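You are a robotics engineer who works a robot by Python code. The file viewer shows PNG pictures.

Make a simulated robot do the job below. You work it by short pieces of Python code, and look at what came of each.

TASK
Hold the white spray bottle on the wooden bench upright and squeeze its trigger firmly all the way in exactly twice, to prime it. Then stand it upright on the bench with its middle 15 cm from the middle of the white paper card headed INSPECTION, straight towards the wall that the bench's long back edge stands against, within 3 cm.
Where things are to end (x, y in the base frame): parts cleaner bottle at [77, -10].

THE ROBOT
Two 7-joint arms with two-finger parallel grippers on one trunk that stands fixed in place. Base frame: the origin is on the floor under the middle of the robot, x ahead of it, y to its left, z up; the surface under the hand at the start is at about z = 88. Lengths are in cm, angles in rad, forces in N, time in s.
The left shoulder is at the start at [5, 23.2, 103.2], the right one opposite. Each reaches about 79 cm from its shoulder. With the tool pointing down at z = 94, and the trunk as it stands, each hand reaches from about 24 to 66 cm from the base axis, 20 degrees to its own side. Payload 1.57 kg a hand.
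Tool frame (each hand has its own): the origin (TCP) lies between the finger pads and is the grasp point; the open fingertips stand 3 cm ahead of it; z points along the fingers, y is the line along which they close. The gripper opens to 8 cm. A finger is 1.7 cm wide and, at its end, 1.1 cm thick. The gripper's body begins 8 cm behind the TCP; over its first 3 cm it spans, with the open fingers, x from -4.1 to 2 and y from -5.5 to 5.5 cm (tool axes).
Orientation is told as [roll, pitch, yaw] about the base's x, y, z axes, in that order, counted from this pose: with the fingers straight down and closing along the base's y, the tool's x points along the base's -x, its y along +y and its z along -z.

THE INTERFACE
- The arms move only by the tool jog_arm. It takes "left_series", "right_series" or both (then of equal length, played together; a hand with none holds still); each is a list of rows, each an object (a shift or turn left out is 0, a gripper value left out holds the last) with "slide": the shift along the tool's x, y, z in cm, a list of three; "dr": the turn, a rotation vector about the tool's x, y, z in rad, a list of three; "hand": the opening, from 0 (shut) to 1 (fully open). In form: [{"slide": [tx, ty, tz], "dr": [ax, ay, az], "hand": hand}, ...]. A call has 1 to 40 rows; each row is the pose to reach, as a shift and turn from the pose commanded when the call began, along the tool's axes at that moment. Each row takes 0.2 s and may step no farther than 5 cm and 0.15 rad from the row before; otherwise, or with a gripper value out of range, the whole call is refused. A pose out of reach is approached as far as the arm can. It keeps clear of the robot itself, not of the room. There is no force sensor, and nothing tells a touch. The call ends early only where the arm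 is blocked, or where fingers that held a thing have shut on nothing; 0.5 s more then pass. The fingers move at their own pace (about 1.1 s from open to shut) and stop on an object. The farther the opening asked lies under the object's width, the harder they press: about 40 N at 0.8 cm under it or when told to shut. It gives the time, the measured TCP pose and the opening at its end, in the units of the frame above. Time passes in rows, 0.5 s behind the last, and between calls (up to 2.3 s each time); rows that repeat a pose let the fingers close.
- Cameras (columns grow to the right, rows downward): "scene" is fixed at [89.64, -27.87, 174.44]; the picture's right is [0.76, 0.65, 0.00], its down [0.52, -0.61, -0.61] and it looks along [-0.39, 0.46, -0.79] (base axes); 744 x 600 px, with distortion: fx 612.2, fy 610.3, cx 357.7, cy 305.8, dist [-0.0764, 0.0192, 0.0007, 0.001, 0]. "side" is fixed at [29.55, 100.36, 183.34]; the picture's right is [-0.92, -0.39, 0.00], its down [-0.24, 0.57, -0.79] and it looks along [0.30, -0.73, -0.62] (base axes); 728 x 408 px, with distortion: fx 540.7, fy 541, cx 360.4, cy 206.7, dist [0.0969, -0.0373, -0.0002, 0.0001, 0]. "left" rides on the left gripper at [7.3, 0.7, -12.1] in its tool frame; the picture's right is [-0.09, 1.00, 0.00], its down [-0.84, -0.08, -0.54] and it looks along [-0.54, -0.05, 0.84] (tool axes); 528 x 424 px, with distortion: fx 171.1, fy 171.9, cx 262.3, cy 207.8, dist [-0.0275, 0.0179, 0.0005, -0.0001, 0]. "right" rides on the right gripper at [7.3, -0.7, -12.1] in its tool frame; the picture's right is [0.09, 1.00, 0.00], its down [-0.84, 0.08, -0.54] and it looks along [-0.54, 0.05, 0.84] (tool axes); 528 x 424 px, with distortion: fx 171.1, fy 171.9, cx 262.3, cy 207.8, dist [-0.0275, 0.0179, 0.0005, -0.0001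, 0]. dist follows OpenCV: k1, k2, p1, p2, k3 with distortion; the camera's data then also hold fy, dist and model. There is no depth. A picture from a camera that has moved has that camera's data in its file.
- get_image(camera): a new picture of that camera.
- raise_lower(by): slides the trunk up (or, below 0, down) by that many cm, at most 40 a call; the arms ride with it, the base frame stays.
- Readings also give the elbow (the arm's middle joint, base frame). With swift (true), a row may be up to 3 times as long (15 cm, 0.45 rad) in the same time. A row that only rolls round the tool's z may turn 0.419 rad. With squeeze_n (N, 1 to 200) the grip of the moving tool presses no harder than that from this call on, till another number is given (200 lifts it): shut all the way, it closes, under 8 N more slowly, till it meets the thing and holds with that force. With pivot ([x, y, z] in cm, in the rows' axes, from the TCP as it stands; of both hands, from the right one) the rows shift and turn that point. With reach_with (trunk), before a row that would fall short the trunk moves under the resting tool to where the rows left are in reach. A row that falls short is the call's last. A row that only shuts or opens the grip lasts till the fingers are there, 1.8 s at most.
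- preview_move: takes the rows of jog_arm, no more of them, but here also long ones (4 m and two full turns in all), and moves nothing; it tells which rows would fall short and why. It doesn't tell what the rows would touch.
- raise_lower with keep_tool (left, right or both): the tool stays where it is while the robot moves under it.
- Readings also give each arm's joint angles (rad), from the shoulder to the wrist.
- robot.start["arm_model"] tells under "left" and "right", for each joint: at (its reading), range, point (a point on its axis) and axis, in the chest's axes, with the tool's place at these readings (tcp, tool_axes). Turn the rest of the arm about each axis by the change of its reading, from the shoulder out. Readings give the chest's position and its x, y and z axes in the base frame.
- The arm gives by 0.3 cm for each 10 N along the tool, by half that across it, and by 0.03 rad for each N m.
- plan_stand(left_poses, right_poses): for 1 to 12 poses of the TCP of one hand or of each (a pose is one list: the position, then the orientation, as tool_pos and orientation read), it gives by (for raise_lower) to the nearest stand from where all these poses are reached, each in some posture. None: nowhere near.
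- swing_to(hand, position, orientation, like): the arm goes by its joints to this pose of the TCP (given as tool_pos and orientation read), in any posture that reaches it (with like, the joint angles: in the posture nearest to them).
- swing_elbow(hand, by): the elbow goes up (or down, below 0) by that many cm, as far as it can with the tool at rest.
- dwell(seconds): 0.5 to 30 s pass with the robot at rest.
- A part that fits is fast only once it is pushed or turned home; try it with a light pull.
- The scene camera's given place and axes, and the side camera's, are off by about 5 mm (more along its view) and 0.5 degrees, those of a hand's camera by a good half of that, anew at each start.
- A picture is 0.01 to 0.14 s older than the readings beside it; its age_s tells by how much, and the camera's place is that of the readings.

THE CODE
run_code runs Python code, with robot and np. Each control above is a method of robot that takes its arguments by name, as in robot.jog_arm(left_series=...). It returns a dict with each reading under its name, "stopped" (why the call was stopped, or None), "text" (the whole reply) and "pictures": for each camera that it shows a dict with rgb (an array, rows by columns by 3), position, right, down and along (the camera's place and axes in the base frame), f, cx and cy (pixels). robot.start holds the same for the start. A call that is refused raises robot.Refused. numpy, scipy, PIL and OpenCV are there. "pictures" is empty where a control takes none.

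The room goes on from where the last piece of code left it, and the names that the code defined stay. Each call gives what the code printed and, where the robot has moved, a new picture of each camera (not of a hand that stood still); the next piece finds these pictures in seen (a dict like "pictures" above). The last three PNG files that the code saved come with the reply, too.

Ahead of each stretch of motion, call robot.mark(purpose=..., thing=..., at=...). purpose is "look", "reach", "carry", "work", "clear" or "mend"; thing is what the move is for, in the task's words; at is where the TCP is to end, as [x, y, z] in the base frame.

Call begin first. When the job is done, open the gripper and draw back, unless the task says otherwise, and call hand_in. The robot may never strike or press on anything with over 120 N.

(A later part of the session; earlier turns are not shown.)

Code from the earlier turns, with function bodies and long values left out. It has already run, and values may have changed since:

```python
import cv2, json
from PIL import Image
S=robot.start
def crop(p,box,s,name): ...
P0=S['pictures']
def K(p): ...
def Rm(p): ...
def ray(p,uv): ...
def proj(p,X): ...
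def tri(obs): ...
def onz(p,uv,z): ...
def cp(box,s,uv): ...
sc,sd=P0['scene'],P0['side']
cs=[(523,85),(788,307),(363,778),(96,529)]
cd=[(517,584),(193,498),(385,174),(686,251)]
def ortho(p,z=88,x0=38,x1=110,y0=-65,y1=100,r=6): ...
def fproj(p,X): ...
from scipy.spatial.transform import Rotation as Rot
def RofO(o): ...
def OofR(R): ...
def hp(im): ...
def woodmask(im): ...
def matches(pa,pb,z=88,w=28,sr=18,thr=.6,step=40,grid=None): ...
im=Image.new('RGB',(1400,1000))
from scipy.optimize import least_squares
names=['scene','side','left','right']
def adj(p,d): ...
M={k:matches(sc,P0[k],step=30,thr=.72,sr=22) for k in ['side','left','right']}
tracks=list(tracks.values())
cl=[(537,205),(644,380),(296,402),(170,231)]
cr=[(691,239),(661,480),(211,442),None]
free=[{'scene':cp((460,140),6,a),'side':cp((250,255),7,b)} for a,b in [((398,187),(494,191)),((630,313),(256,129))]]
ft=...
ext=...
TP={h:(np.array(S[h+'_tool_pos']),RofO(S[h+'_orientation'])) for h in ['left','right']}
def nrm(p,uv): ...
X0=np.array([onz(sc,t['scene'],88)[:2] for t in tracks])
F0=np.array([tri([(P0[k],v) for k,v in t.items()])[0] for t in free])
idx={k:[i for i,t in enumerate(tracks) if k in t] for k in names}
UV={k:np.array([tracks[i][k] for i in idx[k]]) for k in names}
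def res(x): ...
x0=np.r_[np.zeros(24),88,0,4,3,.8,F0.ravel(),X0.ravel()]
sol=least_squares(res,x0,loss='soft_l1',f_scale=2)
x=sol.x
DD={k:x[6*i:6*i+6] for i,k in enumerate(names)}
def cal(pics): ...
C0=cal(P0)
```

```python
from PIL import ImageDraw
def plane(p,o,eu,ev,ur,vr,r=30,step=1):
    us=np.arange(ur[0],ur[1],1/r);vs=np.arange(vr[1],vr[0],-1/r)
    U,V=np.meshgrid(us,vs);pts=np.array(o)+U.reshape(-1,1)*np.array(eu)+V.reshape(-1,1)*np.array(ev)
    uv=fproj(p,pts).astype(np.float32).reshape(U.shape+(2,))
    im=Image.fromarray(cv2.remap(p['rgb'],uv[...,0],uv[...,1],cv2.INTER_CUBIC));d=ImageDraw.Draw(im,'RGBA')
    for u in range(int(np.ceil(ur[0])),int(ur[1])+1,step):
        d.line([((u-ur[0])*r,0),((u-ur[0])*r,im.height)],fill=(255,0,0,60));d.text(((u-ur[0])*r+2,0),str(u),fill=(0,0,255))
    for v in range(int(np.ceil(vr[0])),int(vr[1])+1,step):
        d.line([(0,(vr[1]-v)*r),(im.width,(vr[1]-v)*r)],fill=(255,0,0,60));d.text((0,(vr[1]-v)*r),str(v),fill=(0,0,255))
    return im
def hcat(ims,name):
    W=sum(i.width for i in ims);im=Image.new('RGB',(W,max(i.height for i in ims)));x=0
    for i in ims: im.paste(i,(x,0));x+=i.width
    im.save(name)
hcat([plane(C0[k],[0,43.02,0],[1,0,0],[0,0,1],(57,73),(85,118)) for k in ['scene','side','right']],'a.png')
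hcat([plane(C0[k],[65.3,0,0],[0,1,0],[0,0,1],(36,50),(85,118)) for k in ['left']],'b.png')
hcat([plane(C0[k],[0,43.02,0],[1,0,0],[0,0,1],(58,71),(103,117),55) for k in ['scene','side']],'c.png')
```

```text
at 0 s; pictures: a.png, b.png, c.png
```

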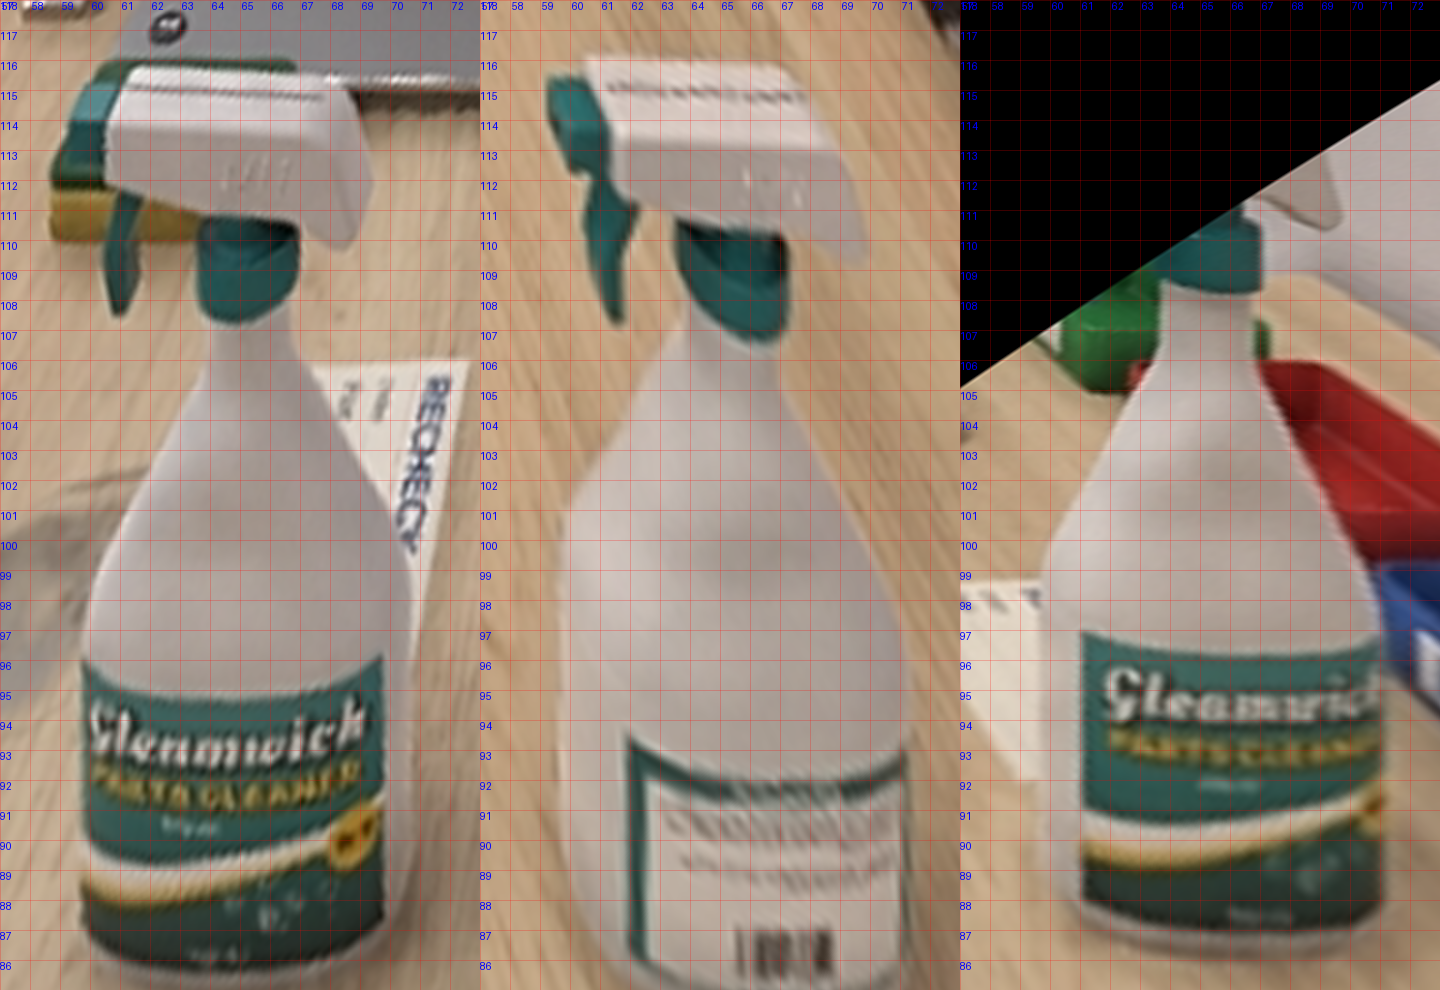

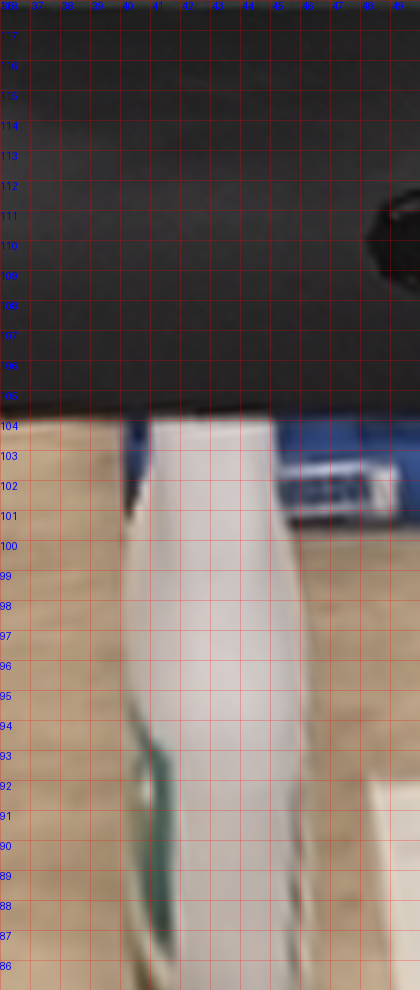

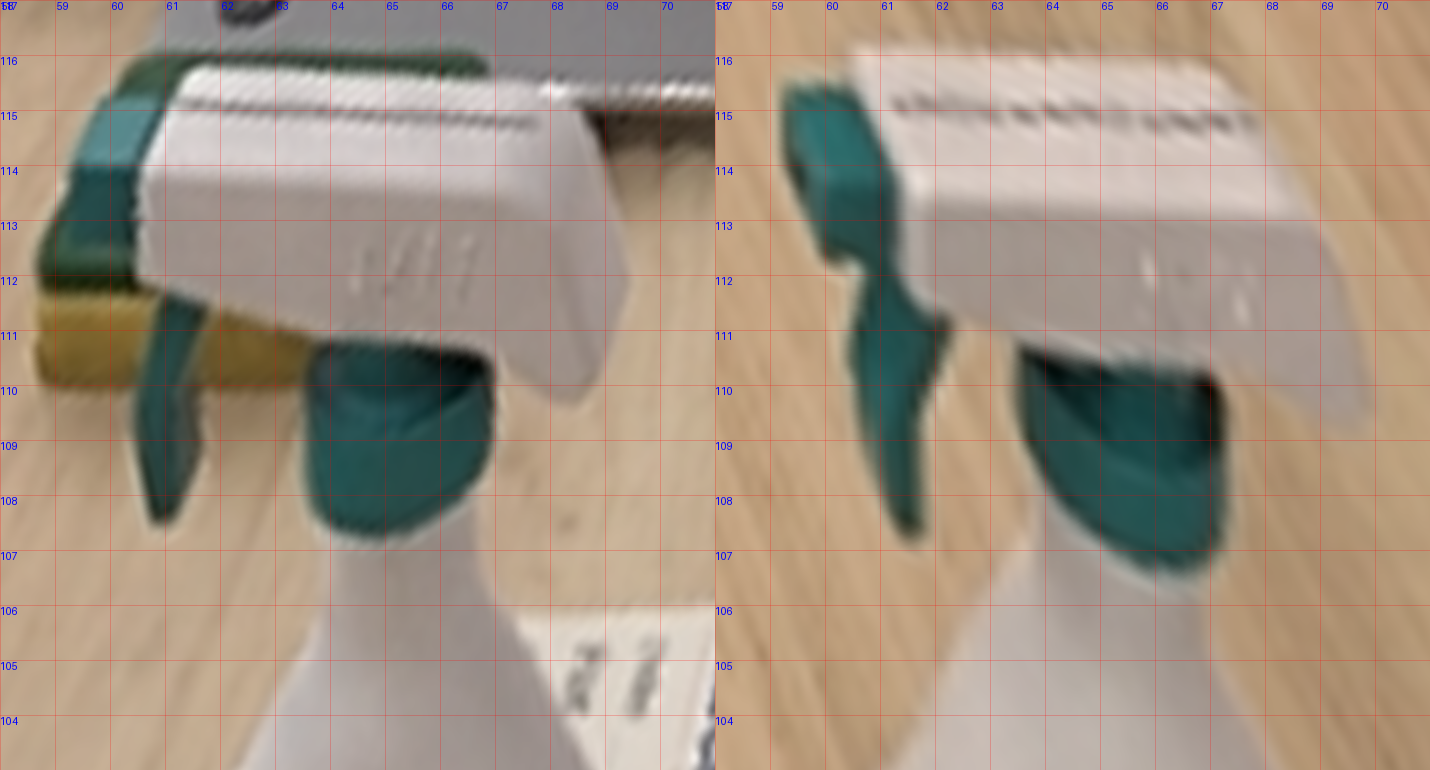

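```python
AM=S['arm_model'];chest=np.array(S['chest position'])
def fk(h,q,ch=None):
    ch=chest if ch is None else np.array(ch)
    m=AM[h];R=np.eye(3);t=np.zeros(3);pts=[]
    for i in range(7):
        a=np.array(m['axis'][i],float);a/=np.linalg.norm(a);p=np.array(m['point'][i]);pts.append(R@p+t+ch)
        Ri=Rot.from_rotvec(a*(q[i]-m['at'][i])).as_matrix();t=R@(p-Ri@p)+t;R=R@Ri
    return R@np.array(m['tcp'])+t+ch,R@np.array(m['tool_axes']).T,np.array(pts)
def Rh(yaw,pitch,camup):
    yaw,pitch=np.radians([yaw,pitch]);z=np.array([np.cos(yaw)*np.cos(pitch),np.sin(yaw)*np.cos(pitch),-np.sin(pitch)])
    y=np.array([-np.sin(yaw),np.cos(yaw),0])*(-1 if camup else 1);return np.c_[np.cross(y,z),y,z]
def ik(h,p,R,q0,ez=None,ch=None,wq=.01):
    lo,hi=np.array(AM[h]['range']).T;q0=np.clip(q0,lo+1e-3,hi-1e-3)
    def f(q):
        t,Rq,pts=fk(h,q,ch);r=np.r_[t-p,20*Rot.from_matrix(Rq@R.T).as_rotvec(),wq*(q-q0)]
        return r if ez is None else np.r_[r,.1*(pts[3][2]-ez)]
    s=least_squares(f,q0,bounds=(lo,hi),max_nfev=80);return s.x,np.linalg.norm(s.fun[:6])
rng=np.random.default_rng(0)
def allik(h,p,R,ez,n=25):
    lo,hi=np.array(AM[h]['range']).T;out=[]
    for _ in range(n):
        q,e=ik(h,np.array(p,float),R,rng.uniform(lo,hi),ez,wq=1e-4)
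        if e<.05 and not any(np.abs(q-o).max()<.1 for o in out): out.append(q)
    for q in out: print('  ',q.round(2),'elbow',fk(h,q)[2][3].round(1))
    return out
np.set_printoptions(suppress=True,linewidth=160)
print('L pre');a=allik('left',[51,43.1,98.5],Rh(0,6,1),103)
print('L grasp');a=allik('left',[64,43.1,96.5],Rh(0,6,1),103)
print('L sq');a=allik('left',[63,8,100],Rh(-35,6,1),103)
print('L place');a=allik('left',[75.6,-9.2,96.5],Rh(-25,6,1),101)
print('R sq down');a=allik('right',[62.5,7.5,112],Rh(55,0,0),110)
print('R sq up');a=allik('right',[62.5,7.5,112],Rh(55,0,1),110)
for p in ([75.7,-9.25,96.5],[75.2,-9,96.5],[74.8,-8.8,96.5]):
    print(robot.plan_stand(left_poses=[p+list(OofR(Rh(-25,5,1)))])['text'])
```

```text
L pre
   [ 1.56  1.7  -1.65  2.11  0.04 -0.42 -1.61] elbow [  3.3  52.8 103. ]
   [ 1.57 -0.36  1.66  2.11 -0.07 -1.75  1.47] elbow [ 33.3  14.8 103. ]
   [-1.15  1.43  1.1   2.11  0.14 -0.42 -1.76] elbow [  3.2  52.7 101.3]
L grasp
   [-1.15  1.94  0.88  1.61 -0.36 -0.38 -1.  ] elbow [ 16.7  50.2 106.9]
   [ 1.58 -0.3   1.72  1.61 -0.07 -1.29  1.44] elbow [ 33.8  16.4 103. ]
   [ 1.59  1.26 -1.74  1.61 -0.11 -0.35 -1.41] elbow [ 15.9  50.8 103. ]
L sq
   [ 1.57  0.76 -1.6   1.71  0.22 -0.35 -1.78] elbow [ 27.8  42.1 103. ]
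   [ 1.53  0.76 -1.54  1.71 -2.86  0.36  1.28] elbow [ 27.8  42.1 102.2]
   [-1.15  2.49  0.96  1.72 -0.42 -0.39 -0.79] elbow [ 27.9  39.9 112. ]
L place
   [ 1.5  -0.17 -1.62  0.53  0.1  -0.27 -1.65] elbow [ 33.7  16.4 101. ]
R sq down
   [ 1.82  0.37 -1.66  1.33  1.9  -0.06 -0.1 ] elbow [ 32.4 -31.8 110. ]
   [ 1.83  0.37 -1.67  1.33 -1.2   0.05  3.  ] elbow [ 32.4 -31.8 110.1]
R sq up
   [ 1.82  0.37 -1.67  1.33 -1.24  0.05 -0.1 ] elbow [ 32.4 -31.8 110. ]
   [ 1.83  0.37 -1.67  1.32  1.94 -0.05  3.  ] elbow [ 32.4 -31.8 110.1]
   [ 1.88  0.36 -1.75  1.33 -2.86 -0.02  1.59] elbow [ 32.1 -31.6 111.3]
by: None
by: None
by: None
at 0 s; pictures: scene, side
```

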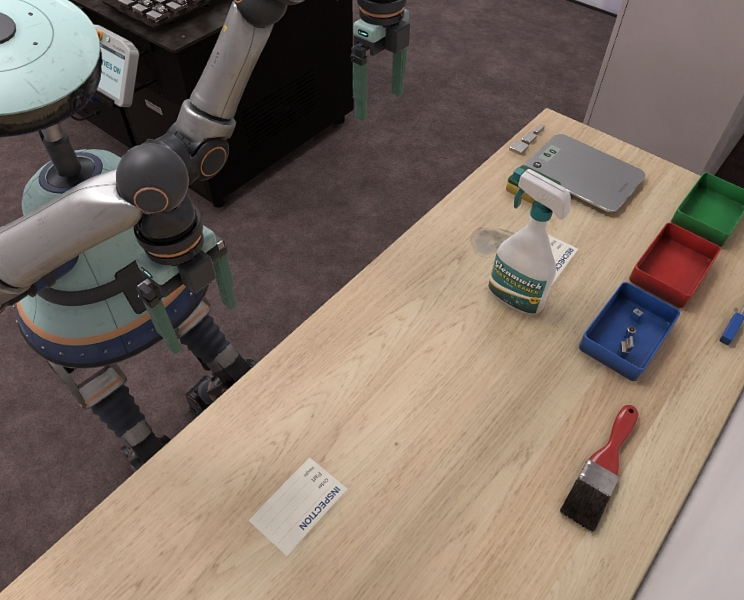

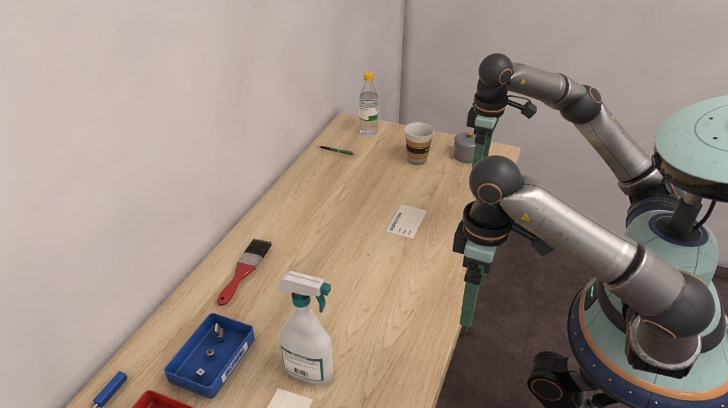

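```python
sh=np.array([5.07,23.33]);goal=np.array([76.9,-9.85]);u=(goal-sh)/np.linalg.norm(goal-sh)
for d in [77,76,75,74,72,70,66]:
    p=list(sh+u*d)+[96.5]
    print(d,np.round(p,1),[robot.plan_stand(left_poses=[[float(v) for v in p+list(OofR(Rh(y,5,1)))]])['by'] for y in (-25,-35,-45)])
def row(p0,R0_,p,R,hand=None):
    r={'slide':[float(v) for v in R0_.T@(np.array(p)-p0)],'dr':[float(v) for v in Rot.from_matrix(R0_.T@R).as_rotvec()]}
    if hand is not None: r['hand']=float(hand)
    return r
r=robot.preview_move(left_series=[row(*TP['left'],[51,43.1,98.5],Rh(0,6,1)),row(*TP['left'],[64,43.1,96.5],Rh(0,6,1)),row(*TP['left'],[63,8,100],Rh(-35,6,1)),row(*TP['left'],[75.6,-9.2,96.5],Rh(-25,6,1))])
print(r['text']);print(r.keys())
```

```text
77 [75.  -9.  96.5] [None, None, None]
76 [74.1 -8.5 96.5] [None, None, None]
75 [73.2 -8.1 96.5] [0.0, 0.0, None]
74 [72.2 -7.7 96.5] [0.0, 0.0, 0.0]
72 [70.4 -6.9 96.5] [0.0, 0.0, 0.0]
70 [68.6 -6.  96.5] [0.0, 0.0, 0.0]
66 [65.  -4.3 96.5] [0.0, 0.0, 0.0]
left hand would fall short: row 3, 4 (row 3: joint 1, 2 at its end (1 is at the shoulder); short by 27.8 cm and 4.555 rad; another posture of the arm reaches the last pose; with reach_with the robot looks for a place from which the rows are in reach)
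dict_keys(['stopped', 'text', 'left hand would fall short', 'pictures'])
at 0 s; pictures: scene, side
```

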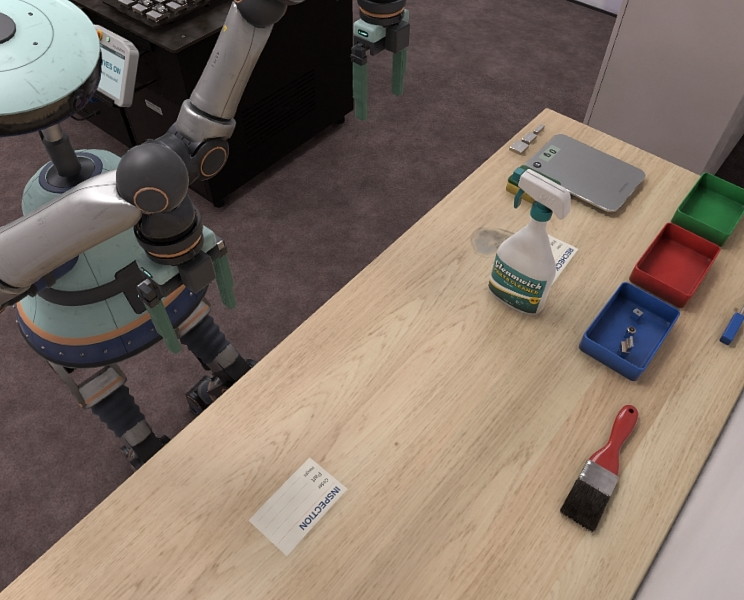

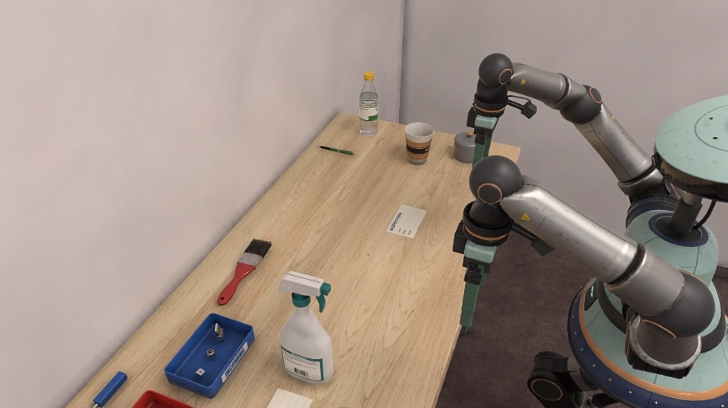

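```python
for d in [77,77.5,77.8,78.2,78.6]:
    p=sh+u*d
    way=[([55,-25,110],Rh(0,50,1)@Rot.from_rotvec([0,0,-1.5]).as_matrix()),([51,-43.1,98.5],Rh(0,5,1)),([64,-43.1,96.5],Rh(0,5,1)),([63,-8,100],Rh(35,5,1)),([p[0],-p[1]+.24,98.5],Rh(25,5,1)),([p[0],-p[1]+.24,96.5],Rh(25,5,1))]
    print(d,robot.preview_move(right_series=[row(*TP['right'],*w) for w in way])['text'])
qs=np.array(S['left_joint angles'])
for pre,ez in [([50,43.1,99],103),([50,43.1,101],110),([48,43.1,104],112)]:
    qg,e=ik('left',np.array(pre,float),Rh(0,5,1),np.array([1.56,1.7,-1.65,2.11,0.04,-0.42,-1.61]),ez,wq=1e-4);print(pre,qg.round(2),e)
    for s in np.linspace(0,1,11):
        t,R,pts=fk('left',qs+(qg-qs)*s);a_=TP['left'][0];b_=np.array(pre)-a_
        dev=np.linalg.norm(t-a_-b_*np.clip((t-a_)@b_/(b_@b_),0,1))
        print('   ',round(s,1),t.round(1),R[:,2].round(2),'el',pts[3].round(0),'wr',pts[5].round(0),round(dev,1))
```

```text
77 right hand would fall short: row 2, 3, 4, 5, 6 (row 2: joint 3, 7 at its end (1 is at the shoulder); short by 8.2 cm and 1.798 rad; another posture of the arm reaches the last pose; with reach_with the robot looks for a place from which the rows are in reach)
77.5 right hand would fall short: row 2, 3, 4, 5, 6 (row 2: joint 3, 7 at its end (1 is at the shoulder); short by 8.2 cm and 1.798 rad; another posture of the arm reaches the last pose; with reach_with the robot looks for a place from which the rows are in reach)
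77.8 right hand would fall short: row 2, 3, 4, 5, 6 (row 2: joint 3, 7 at its end (1 is at the shoulder); short by 8.2 cm and 1.798 rad; another posture of the arm reaches the last pose; with reach_with the robot looks for a place from which the rows are in reach)
78.2 right hand would fall short: row 2, 3, 4, 5, 6 (row 2: joint 3, 7 at its end (1 is at the shoulder); short by 8.2 cm and 1.798 rad; another posture of the arm reaches the last pose; with reach_with the robot looks for a place from which the rows are in reach)
78.6 right hand would fall short: row 2, 3, 4, 5, 6 (row 2: joint 3, 7 at its end (1 is at the shoulder); short by 8.2 cm and 1.798 rad; another posture of the arm reaches the last pose; with reach_with the robot looks for a place from which the rows are in reach)
[50, 43.1, 99] [ 1.56  1.73 -1.65  2.15  0.   -0.41 -1.59] 1.3691173691513834e-10
    0.0 [ 35.8  39.5 120.2] [ 0.  0. -1.] el [ 11.  39. 128.] wr [ 36.  40. 141.] 0.2
    0.1 [ 34.   49.4 118.9] [ 0.1   0.2  -0.97] el [  7.  41. 127.] wr [ 32.  45. 139.] 10.2
    0.2 [ 31.   58.5 116.9] [ 0.13  0.39 -0.91] el [  3.  43. 125.] wr [ 28.  50. 136.] 19.8
    0.3 [ 28.3  65.9 114. ] [ 0.14  0.55 -0.83] el [ -0.  45. 122.] wr [ 25.  54. 131.] 27.9
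    0.4 [ 26.9  71.2 110.5] [ 0.16  0.67 -0.73] el [ -2.  47. 119.] wr [ 24.  57. 126.] 33.6
    0.5 [ 27.8  74.1 106.8] [ 0.23  0.75 -0.62] el [ -3.  49. 116.] wr [ 23.  58. 120.] 36.2
    0.6 [ 31.2  74.1 103.3] [ 0.36  0.77 -0.52] el [ -4.  50. 112.] wr [ 24.  58. 114.] 35.3
    0.7 [ 36.6  70.9 100.6] [ 0.56  0.72 -0.41] el [ -3.  51. 109.] wr [ 25.  56. 109.] 30.6
    0.8 [42.6 64.4 99.1] [ 0.76  0.58 -0.29] el [ -2.  52. 106.] wr [ 27.  52. 105.] 22.5
    0.9 [47.6 54.8 98.7] [ 0.93  0.33 -0.18] el [ -0.  52. 104.] wr [ 28.  48. 103.] 11.9
    1.0 [50.  43.1 99. ] [ 1.    0.   -0.09] el [  2.  53. 103.] wr [ 29.  43. 101.] 0.0
[50, 43.1, 101] [ 0.52  1.86 -0.7   2.15 -0.26 -0.43 -1.12] 2.8136448162720006e-09
    0.0 [ 35.8  39.5 120.2] [ 0.  0. -1.] el [ 11.  39. 128.] wr [ 36.  40. 141.] 0.2
    0.1 [ 36.5  47.5 117.9] [ 0.07  0.23 -0.97] el [  9.  41. 127.] wr [ 35.  43. 138.] 7.7
    0.2 [ 36.4  55.  116.2] [ 0.1   0.45 -0.89] el [  7.  43. 125.] wr [ 34.  46. 135.] 15.0
    0.3 [ 36.4  61.3 115.1] [ 0.14  0.64 -0.75] el [  6.  44. 124.] wr [ 33.  48. 131.] 21.1
    0.4 [ 37.   65.8 114.3] [ 0.2   0.78 -0.59] el [  5.  46. 122.] wr [ 33.  49. 127.] 25.4
    0.5 [ 38.7  68.2 113.4] [ 0.31  0.85 -0.43] el [  4.  47. 120.] wr [ 32.  50. 122.] 27.4
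    0.6 [ 41.4  68.  112. ] [ 0.47  0.84 -0.28] el [  3.  48. 118.] wr [ 32.  50. 118.] 26.8
    0.7 [ 44.7  65.3 110. ] [ 0.65  0.74 -0.17] el [  3.  50. 116.] wr [ 31.  50. 114.] 23.5
    0.8 [ 47.8  59.9 107.4] [ 0.82  0.56 -0.1 ] el [  2.  51. 114.] wr [ 30.  48. 110.] 17.7
    0.9 [ 49.8  52.2 104.3] [ 0.95  0.3  -0.08] el [  3.  51. 112.] wr [ 30.  46. 106.] 9.6
    1.0 [ 50.   43.1 101. ] [ 1.    0.   -0.09] el [  3.  52. 110.] wr [ 29.  43. 103.] 0.0
[48, 43.1, 104] [ 0.64  1.96 -0.74  2.21 -0.14 -0.39 -1.16] 1.8559283577786674e-09
    0.0 [ 35.8  39.5 120.2] [ 0.  0. -1.] el [ 11.  39. 128.] wr [ 36.  40. 141.] 0.2
    0.1 [ 36.4  47.1 118.2] [ 0.08  0.23 -0.97] el [  9.  41. 127.] wr [ 35.  42. 139.] 7.3
    0.2 [ 36.3  54.3 117. ] [ 0.13  0.45 -0.88] el [  7.  42. 126.] wr [ 34.  45. 136.] 14.2
    0.3 [ 36.2  60.3 116.3] [ 0.17  0.64 -0.75] el [  5.  44. 125.] wr [ 33.  47. 132.] 20.1
    0.4 [ 36.6  64.7 115.9] [ 0.23  0.77 -0.59] el [  4.  45. 123.] wr [ 32.  48. 128.] 24.3
    0.5 [ 38.   67.  115.3] [ 0.34  0.84 -0.42] el [  3.  46. 122.] wr [ 31.  49. 124.] 26.2
    0.6 [ 40.4  66.9 114.3] [ 0.49  0.83 -0.27] el [  2.  47. 120.] wr [ 30.  50. 120.] 25.7
    0.7 [ 43.3  64.2 112.6] [ 0.67  0.73 -0.16] el [  1.  49. 118.] wr [ 29.  49. 116.] 22.6
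    0.8 [ 46.1  59.1 110.2] [ 0.83  0.55 -0.09] el [  0.  50. 116.] wr [ 29.  48. 112.] 17.0
    0.9 [ 47.9  51.8 107.3] [ 0.95  0.29 -0.07] el [  0.  50. 114.] wr [ 28.  46. 109.] 9.2
    1.0 [ 48.   43.1 104. ] [ 1.    0.   -0.09] el [  0.  51. 112.] wr [ 27.  43. 106.] 0.0
at 0 s; pictures: scene, side
```

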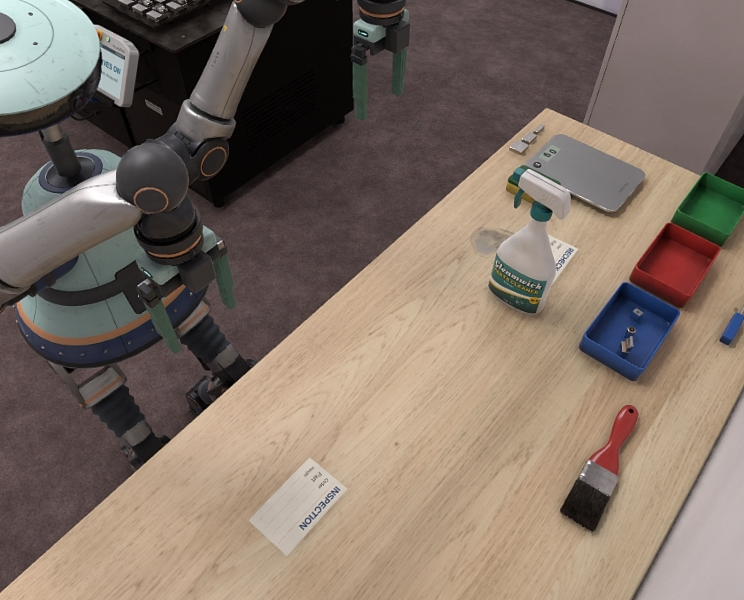

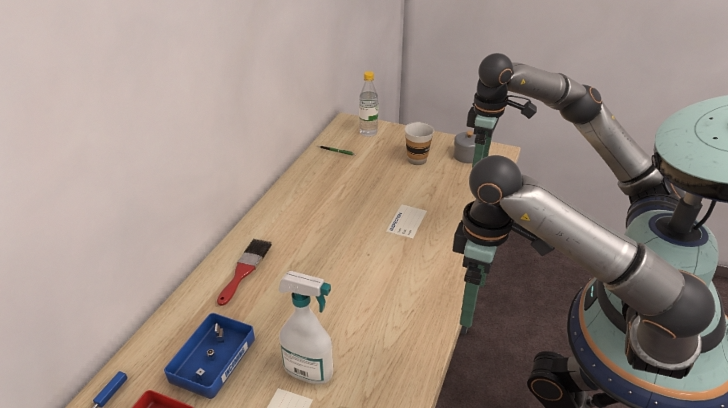

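```python
def Rz(a): return Rot.from_rotvec([0,0,a]).as_matrix()
def Rr(yaw,pitch,roll): return Rh(yaw,pitch,0)@Rz(np.radians(roll))
def tail(d=77.6,m=1):
    p=sh+u*d
    return [([64,m*43.1,96.5],Rh(0,5,1)),([64,m*40,100],Rh(0,5,1)),([63,m*8,100],Rh(-35*m,5,1)),([p[0],m*p[1],98.5],Rh(-25*m,5,1)),([p[0],m*p[1],96.5],Rh(-25*m,5,1))]
for sg in (1,-1):
  for pre in ([50,43.1,98],[45,43.1,97],[53,43.1,97]):
    way=[(TP['left'][0]+(np.array(pre)-TP['left'][0])*s,Rr(0,90-85*s,sg*180*s)) for s in np.linspace(0,1,9)[1:]]+tail()
    print(sg,pre,robot.preview_move(left_series=[row(*TP['left'],*w) for w in way])['text'][:170])
for sg in (1,-1):
    pre=[50,-43.1,98]
    way=[(TP['right'][0]+(np.array(pre)-TP['right'][0])*s,Rr(0,90-85*s,sg*180*s)) for s in np.linspace(0,1,9)[1:]]+tail(m=-1)
    print('R',sg,pre,robot.preview_move(right_series=[row(*TP['right'],*w) for w in way])['text'][:170])
for s in np.linspace(0,1,6): print(fk('left',qs+(qg-qs)*s)[1][:,0].round(2))
print(Rr(0,50,90)[:,0])
```

```text
1 [50, 43.1, 98] left hand would fall short: row 11 (row 11: the arm is stretched; short by 20.6 cm and 3.752 rad; another posture of the arm reaches the last pose; with reach_with the ro
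1 [45, 43.1, 97] left hand would fall short: row 11 (row 11: the arm is stretched; short by 20.6 cm and 3.752 rad; another posture of the arm reaches the last pose; with reach_with the ro
1 [53, 43.1, 97] left hand would fall short: row 11 (row 11: the arm is stretched; short by 20.6 cm and 3.752 rad; another posture of the arm reaches the last pose; with reach_with the ro
-1 [50, 43.1, 98] left hand would fall short: row 11 (row 11: the arm is stretched; short by 20.6 cm and 3.752 rad; another posture of the arm reaches the last pose; with reach_with the ro
-1 [45, 43.1, 97] left hand would fall short: row 11 (row 11: the arm is stretched; short by 20.6 cm and 3.752 rad; another posture of the arm reaches the last pose; with reach_with the ro
-1 [53, 43.1, 97] left hand would fall short: row 11 (row 11: the arm is stretched; short by 20.6 cm and 3.752 rad; another posture of the arm reaches the last pose; with reach_with the ro
R 1 [50, -43.1, 98] right hand would fall short: row 8, 9, 10, 11, 12, 13 (row 8: joint 3, 7 at its end (1 is at the shoulder); short by 2.2 cm and 2.426 rad; another posture of the arm reac
R -1 [50, -43.1, 98] right hand would fall short: row 3, 4, 5, 6, 7, 8, 9, 10, 11 (row 3: joint 7 at its end (1 is at the shoulder); short by 3.4 cm and 0.279 rad; another posture of the arm 
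[-1.  0. -0.]
[-0.99  0.09 -0.1 ]
[-0.93  0.36  0.1 ]
[-0.66  0.56  0.5 ]
[-0.2   0.46  0.86]
[ 0.09 -0.    1.  ]
[-0.  1. -0.]
at 0 s; pictures: scene, side
```

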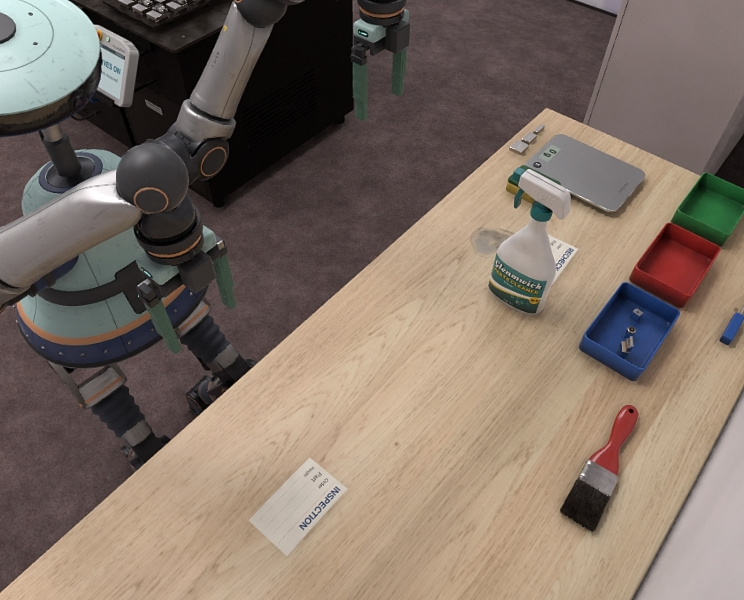

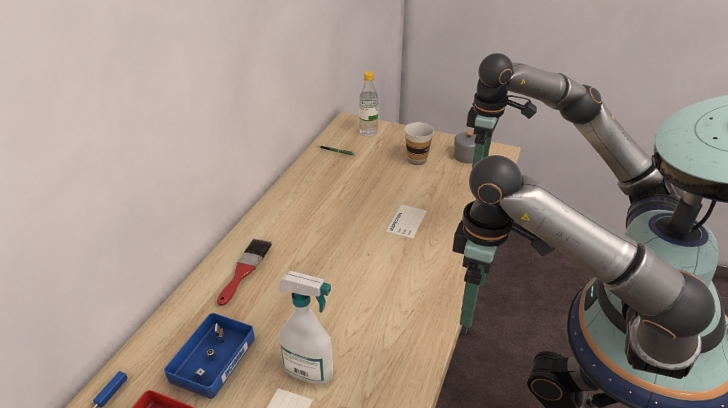

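```python
def rows(p0,R0_,way):
    out=[];prev=np.zeros(3)
    for w in way:
        r=row(p0,R0_,*w);v=np.array(r['dr']);n=np.linalg.norm(v)
        if n>1e-6:
            v=min([v,v*(n-2*np.pi)/n],key=lambda c:np.linalg.norm(c-prev))
        r['dr']=[float(c) for c in v];prev=v;out.append(r)
    return out
for sg in (1,-1):
  for pre in ([50,43.1,98],[45,43.1,97],[53,43.1,97]):
    way=[(TP['left'][0]+(np.array(pre)-TP['left'][0])*s,Rr(0,90-85*s,sg*180*s)) for s in np.linspace(0,1,9)[1:]]+tail()
    print(sg,pre,robot.preview_move(left_series=rows(*TP['left'],way))['text'][:170])
for d in [77,77.5,77.8,78.2,78.6]:
    pre=[60,-8,100]
    way=[(TP['right'][0]+(np.array(pre)-TP['right'][0])*s,Rr(35*s,90-85*s,180*s)) for s in np.linspace(0,1,9)[1:]]+tail(d,m=-1)[2:]
    print('R',d,robot.preview_move(right_series=rows(*TP['right'],way))['text'][:170])
```

```text
1 [50, 43.1, 98] every row is in reach
1 [45, 43.1, 97] every row is in reach
1 [53, 43.1, 97] every row is in reach
-1 [50, 43.1, 98] left hand would fall short: row 12, 13 (row 12: joint 1, 2 at its end (1 is at the shoulder); short by 19.6 cm and 0.192 rad; another posture of the arm reaches the last 
-1 [45, 43.1, 97] left hand would fall short: row 12, 13 (row 12: joint 1, 2 at its end (1 is at the shoulder); short by 19.5 cm and 0.192 rad; another posture of the arm reaches the last 
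-1 [53, 43.1, 97] left hand would fall short: row 12, 13 (row 12: joint 1, 2 at its end (1 is at the shoulder); short by 19.6 cm and 0.192 rad; another posture of the arm reaches the last 
R 77 right hand would fall short: row 10, 11 (row 10: joint 5 at its end (1 is at the shoulder); short by 6.2 cm and 0.052 rad; another posture of the arm reaches the last pos
R 77.5 right hand would fall short: row 10, 11 (row 10: joint 5 at its end (1 is at the shoulder); short by 6.2 cm and 0.052 rad; another posture of the arm reaches the last pos
R 77.8 right hand would fall short: row 10, 11 (row 10: joint 5 at its end (1 is at the shoulder); short by 6.1 cm and 0.052 rad; another posture of the arm reaches the last pos
R 78.2 right hand would fall short: row 10, 11 (row 10: joint 5 at its end (1 is at the shoulder); short by 5.9 cm and 0.052 rad; another posture of the arm reaches the last pos
R 78.6 right hand would fall short: row 10, 11 (row 10: joint 5 at its end (1 is at the shoulder); short by 5.9 cm and 0.052 rad; another posture of the arm reaches the last pos
at 0 s; pictures: scene, side
```

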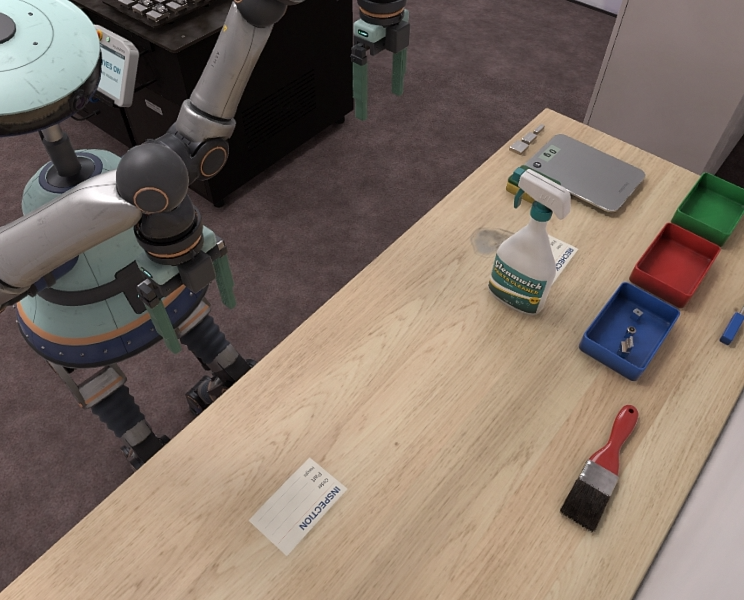

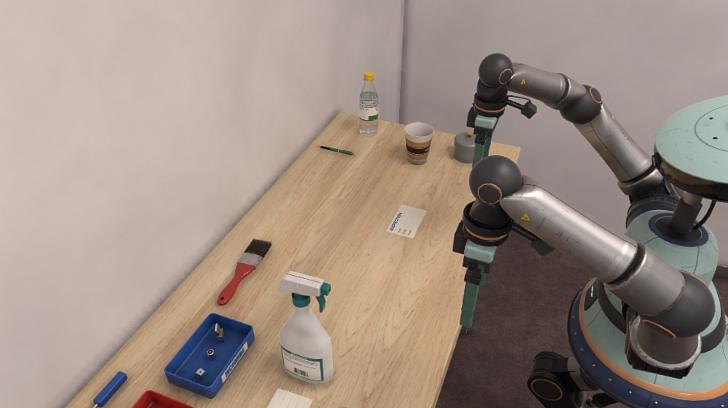

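```python
print('desk foot',onz(sc,(220,207),0),onz(sc,(355,115),0))
for z in (60,70,80,90): print(z,onz(sc,(180,55),z),onz(sc,(138,48),z))
for cam,roll in ((0,0),(1,180),(1,-180)):
  for yaw in (50,55,60):
    Rg=Rh(yaw,0,cam);g=np.array([62.5,7.5,112]);pre=g-Rg[:,2]*9
    way=[(TP['right'][0]+(np.array(pre)-TP['right'][0])*s,Rr(yaw*s,90-90*s,roll*s)) for s in np.linspace(0,1,9)[1:]]+[(g,Rg),(pre,Rg),([50,-22,115],Rh(25,0,cam))]
    print('R',roll,yaw,robot.preview_move(right_series=rows(*TP['right'],way))['text'][:170])
```

```text
desk foot [-73.21  75.82   0.  ] [-71.95 159.87   0.  ]
60 [-87.25  83.02  60.  ] [-103.19   76.51   60.  ]
70 [-71.79  73.33  70.  ] [-86.34  67.39  70.  ]
80 [-56.33  63.64  80.  ] [-69.49  58.27  80.  ]
90 [-40.88  53.95  90.  ] [-52.64  49.15  90.  ]
R 0 50 every row is in reach
R 0 55 every row is in reach
R 0 60 right hand would fall short: row 8, 9, 10 (row 8: joint 7 at its end (1 is at the shoulder); short by 1.1 cm and 0.122 rad; another posture of the arm reaches the last po
R 180 50 every row is in reach
R 180 55 every row is in reach
R 180 60 every row is in reach
R -180 50 right hand would fall short: row 2, 3, 4, 5, 6, 7, 8, 9, 10, 11 (row 2: joint 7 at its end (1 is at the shoulder); short by 0.2 cm and 0.052 rad; another posture of the a
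R -180 55 right hand would fall short: row 2, 3, 4, 5, 6, 7, 8, 9, 10, 11 (row 2: joint 6, 7 at its end (1 is at the shoulder); short by 0.5 cm and 0.07 rad; another posture of the
R -180 60 right hand would fall short: row 2, 3, 4, 5, 6, 7, 8, 9, 10, 11 (row 2: joint 7 at its end (1 is at the shoulder); short by 0.5 cm and 0.122 rad; another posture of the a
at 0 s; pictures: scene, side
```

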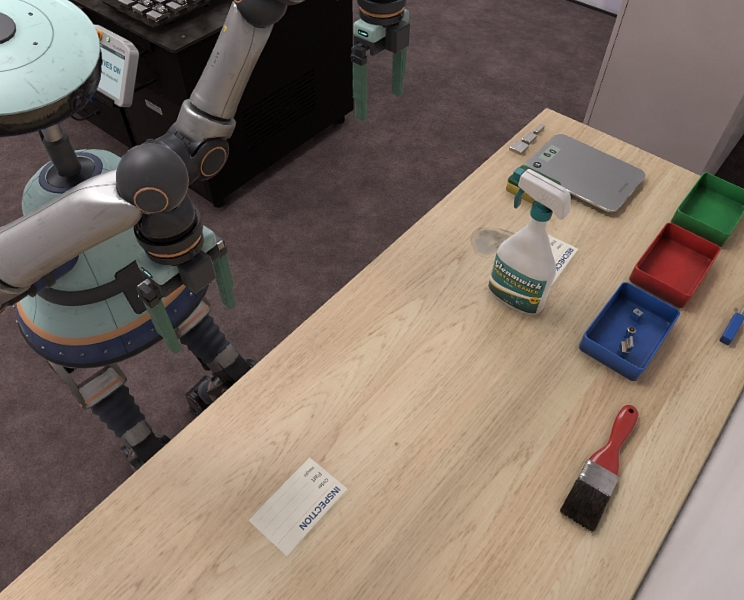

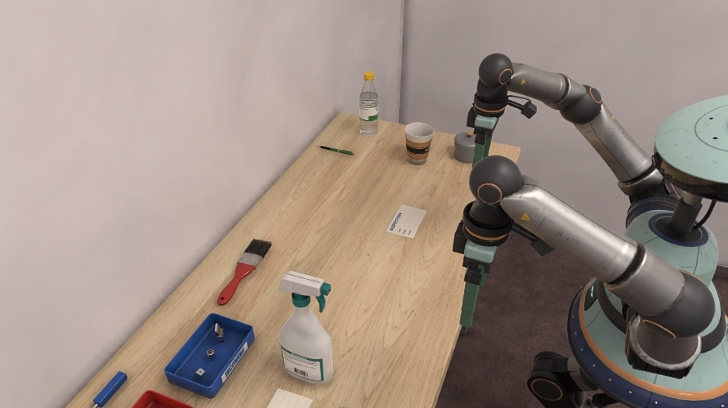

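```python
CMD={'left':(np.array(S['left_tool_pos']),RofO([0,0,0])),'right':(np.array(S['right_tool_pos']),RofO([0,0,0]))}
def ease(n,a=.18):
    t=(np.arange(n)+.5)/n;v=np.minimum(1,np.minimum(t,1-t)/a+.15);return np.cumsum(v)/v.sum()
def show(r):
    print('stopped',r['stopped'],'t',r['time_s'],'chest',r['chest position'])
    for h in ['left','right']:
        R=RofO(r[h+'_orientation'])
        print(h,r[h+'_tool_pos'],'z',R[:,2].round(3),'y',R[:,1].round(3),'w',r[h+'_grip_width'],'q',r[h+'_joint angles'],'el',r[h+'_elbow'])
def go(left=None,right=None,**kw):
    global last
    a={}
    if left: a['left_series']=rows(*CMD['left'],left)
    if right: a['right_series']=rows(*CMD['right'],right)
    last=robot.jog_arm(**a,**kw)
    if left: CMD['left']=(np.array(left[-1][0],float),left[-1][1])
    if right: CMD['right']=(np.array(right[-1][0],float),right[-1][1])
    show(last)
    if last['stopped']: print(last['text'])
    return last
pre=np.array([52,43.2,97.5])
way=[(CMD['left'][0]+(pre-CMD['left'][0])*s,Rr(0,90-85*s,180*s)) for s in ease(35,.12)]
rr=rows(*CMD['left'],way);print(np.linalg.norm(np.diff([r['dr'] for r in rr],axis=0),axis=1).max())
pv=robot.preview_move(left_series=rows(*CMD['left'],way+tail()))['text'];print(pv)
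if pv.startswith('every'):
    robot.mark(purpose='reach',thing='white spray bottle',at=[float(v) for v in pre])
    go(left=way)
```

```text
0.13501212981960037
every row is in reach
stopped None t 7.5 chest [0.08, 0.12, 103.17]
left [52.07, 43.17, 97.59] z [ 0.997 -0.    -0.083] y [-0. -1.  0.] w 8.0 q [-0.155, 1.089, 0.34, 2.063, 0.572, -0.527, -2.55] el [4.56, 49.7, 89.89]
right [44.33, -6.25, 115.13] z [-0.     0.001 -1.   ] y [-0.001  1.     0.001] w 8.0 q [2.314, 0.115, -1.676, 0.887, -0.958, 2.009, -2.269] el [26.92, -24.37, 123.3]
at 8 s; pictures: scene, left, side
```

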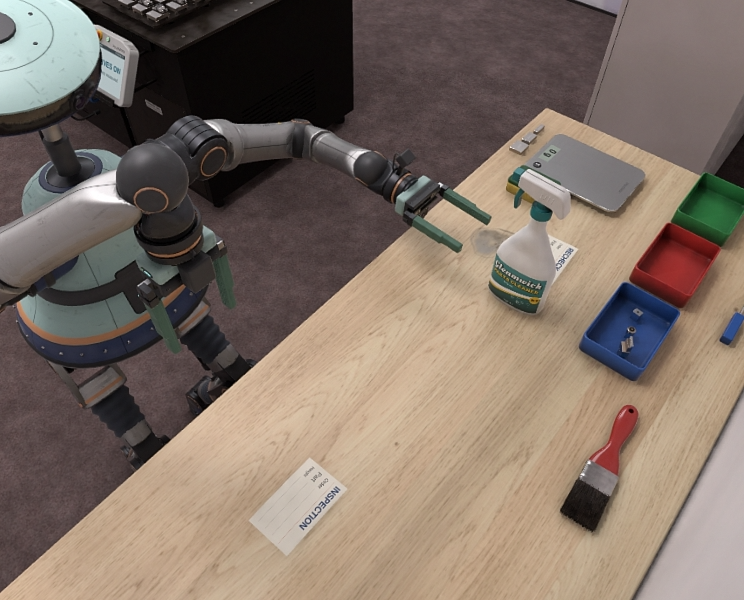

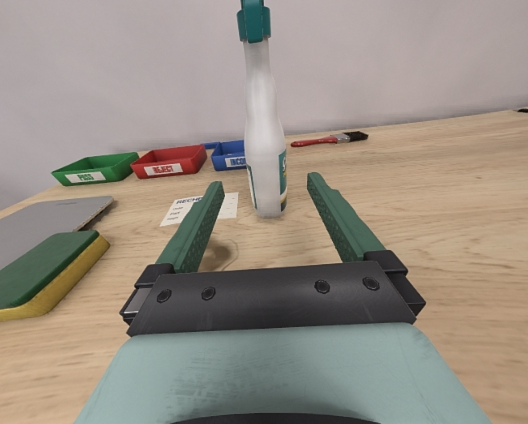

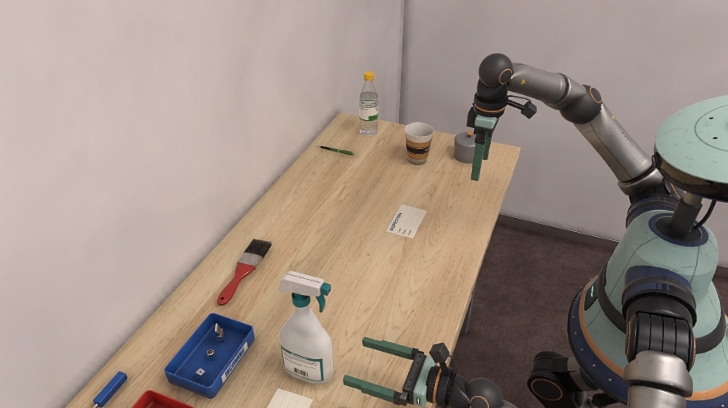

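```python
C1=cal(seen)
hcat([plane(C1['left'],[65.25,0,0],[0,1,0],[0,0,1],(36,50),(85,114)),plane(C1['left'],[60.8,0,0],[0,1,0],[0,0,1],(36,50),(85,114))],'a.png')
def tips(r,h):
    R=RofO(r[h+'_orientation']);t=np.array(r[h+'_tool_pos']);w=r[h+'_grip_width']/2+.13
    return np.array([t+R@np.array([0,.22+s*(w+.5),3.16]) for s in(-1,1)])
def dots(p,pts,box,s):
    im=Image.fromarray(p['rgb']).crop(box);im=im.resize((im.width*s,im.height*s),Image.BICUBIC);d=ImageDraw.Draw(im)
    for a,b in fproj(p,np.array(pts)):
        a=(a-box[0]+.5)*s;b=(b-box[1]+.5)*s;d.ellipse([a-3,b-3,a+3,b+3],fill='red')
    return im
hcat([dots(C1['scene'],tips(last,'left'),(390,150,510,270),6),dots(C1['side'],tips(last,'left'),(330,310,450,408),6)],'b.png')
def simpath(h,q,way,n=8):
    p0,R0_,_=fk(h,q)
    for p,R in way:
        for s in np.linspace(0,1,n+1)[1:]:
            q,e=ik(h,p0+(np.array(p)-p0)*s,R0_@Rot.from_rotvec(Rot.from_matrix(R0_.T@R).as_rotvec()*s).as_matrix(),q,wq=.3)
            pts=fk(h,q)[2];seg=pts[3]+(pts[5]-pts[3])*np.linspace(0,1,20)[:,None]
            dd=np.hypot(np.maximum(0,39.7-seg[:,0]),np.maximum(0,seg[:,2]-88)).min()
            if s in(.5,1): print(q.round(2),pts[3].round(1),round(dd,1),round(e,2))
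        p0,R0_=np.array(p,float),R
simpath('left',np.array(last['left_joint angles']),tail())
```

```text
[ 0.26  1.05 -0.03  1.85  0.55 -0.52 -2.6 ] [10.7 48.9 89.5] 11.0 0.0
[ 0.57  0.94 -0.27  1.61  0.59 -0.49 -2.74] [16.3 46.8 89.1] 8.7 0.0
[ 0.61  0.91 -0.27  1.65  0.56 -0.57 -2.72] [17.1 46.3 89.1] 9.8 0.0
[ 0.65  0.89 -0.27  1.69  0.53 -0.65 -2.7 ] [18.1 45.8 89.2] 10.8 0.0
[ 0.75  0.74 -0.45  1.8   0.6  -0.68 -2.77] [21.7 42.4 88. ] 9.6 0.0
[ 0.91  0.5  -0.66  1.72  0.71 -0.65 -2.9 ] [26.9 36.4 88.2] 7.6 0.0
[ 1.02  0.13 -0.7   1.33  0.39 -0.61 -2.83] [30.9 26.  89.1] 5.4 0.0
[ 1.27 -0.28 -0.63  0.57  0.07 -0.32 -2.69] [32.3 14.2 96.3] 9.4 0.01
[ 1.25 -0.28 -0.62  0.56  0.05 -0.3  -2.68] [32.2 14.1 95.9] 8.9 0.0
[ 1.24 -0.28 -0.61  0.55  0.02 -0.28 -2.67] [32.  14.  95.5] 8.4 0.0
at 8 s; pictures: a.png, b.png
```

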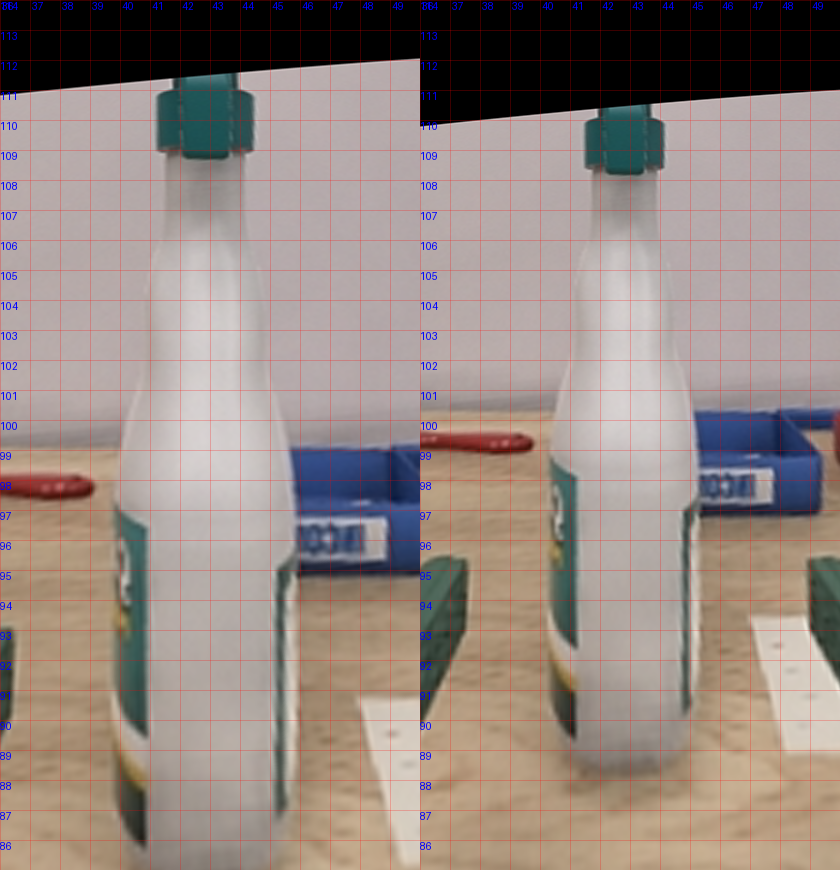

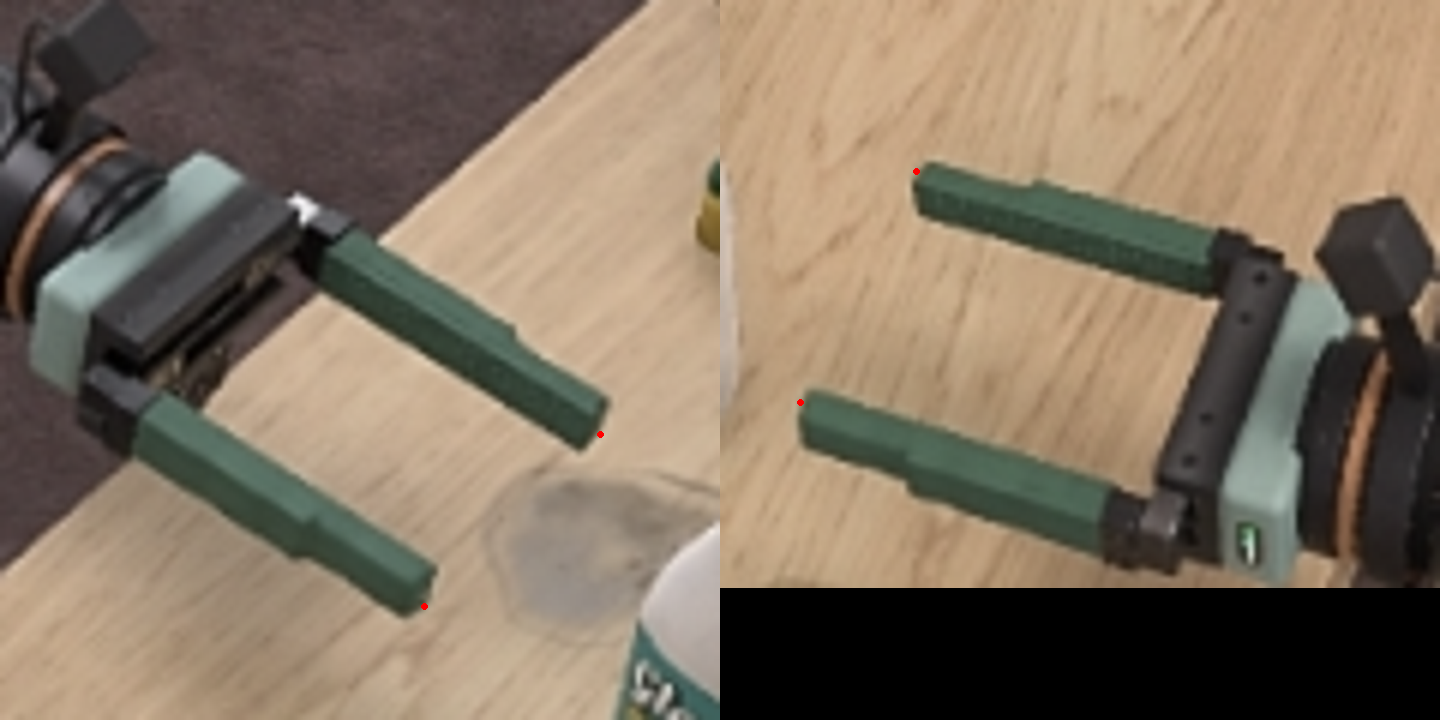

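```python
def line(h,p,R=None,n=8,hand=None,a=.3):
    p0,R0_=CMD[h];R=R0_ if R is None else R;v=Rot.from_matrix(R0_.T@R).as_rotvec()
    return [(p0+(np.array(p,float)-p0)*s,R0_@Rot.from_rotvec(v*s).as_matrix(),hand) for s in ease(n,a)]
G=np.array([63.85,43.07,96.4]);RG=Rh(0,5,1)
robot.mark(purpose='reach',thing='white spray bottle',at=[float(v) for v in G])
go(left=line('left',G,RG,8)+[(G,RG,0.0)])
Rgrasp=last
```

```text
stopped None t 10.7 chest [0.07, 0.1, 103.11]
left [63.86, 43.01, 96.55] z [ 0.997 -0.008 -0.083] y [-0.007 -1.     0.004] w 5.57 q [0.6, 1.002, -0.358, 1.6, 0.564, -0.442, -2.628] el [15.55, 47.66, 90.6]
right [44.32, -6.26, 115.13] z [-0.     0.001 -1.   ] y [-0.001  1.     0.001] w 8.0 q [2.314, 0.113, -1.674, 0.885, -0.958, 2.011, -2.269] el [26.77, -24.6, 122.81]
at 11 s; pictures: scene, left, side
```

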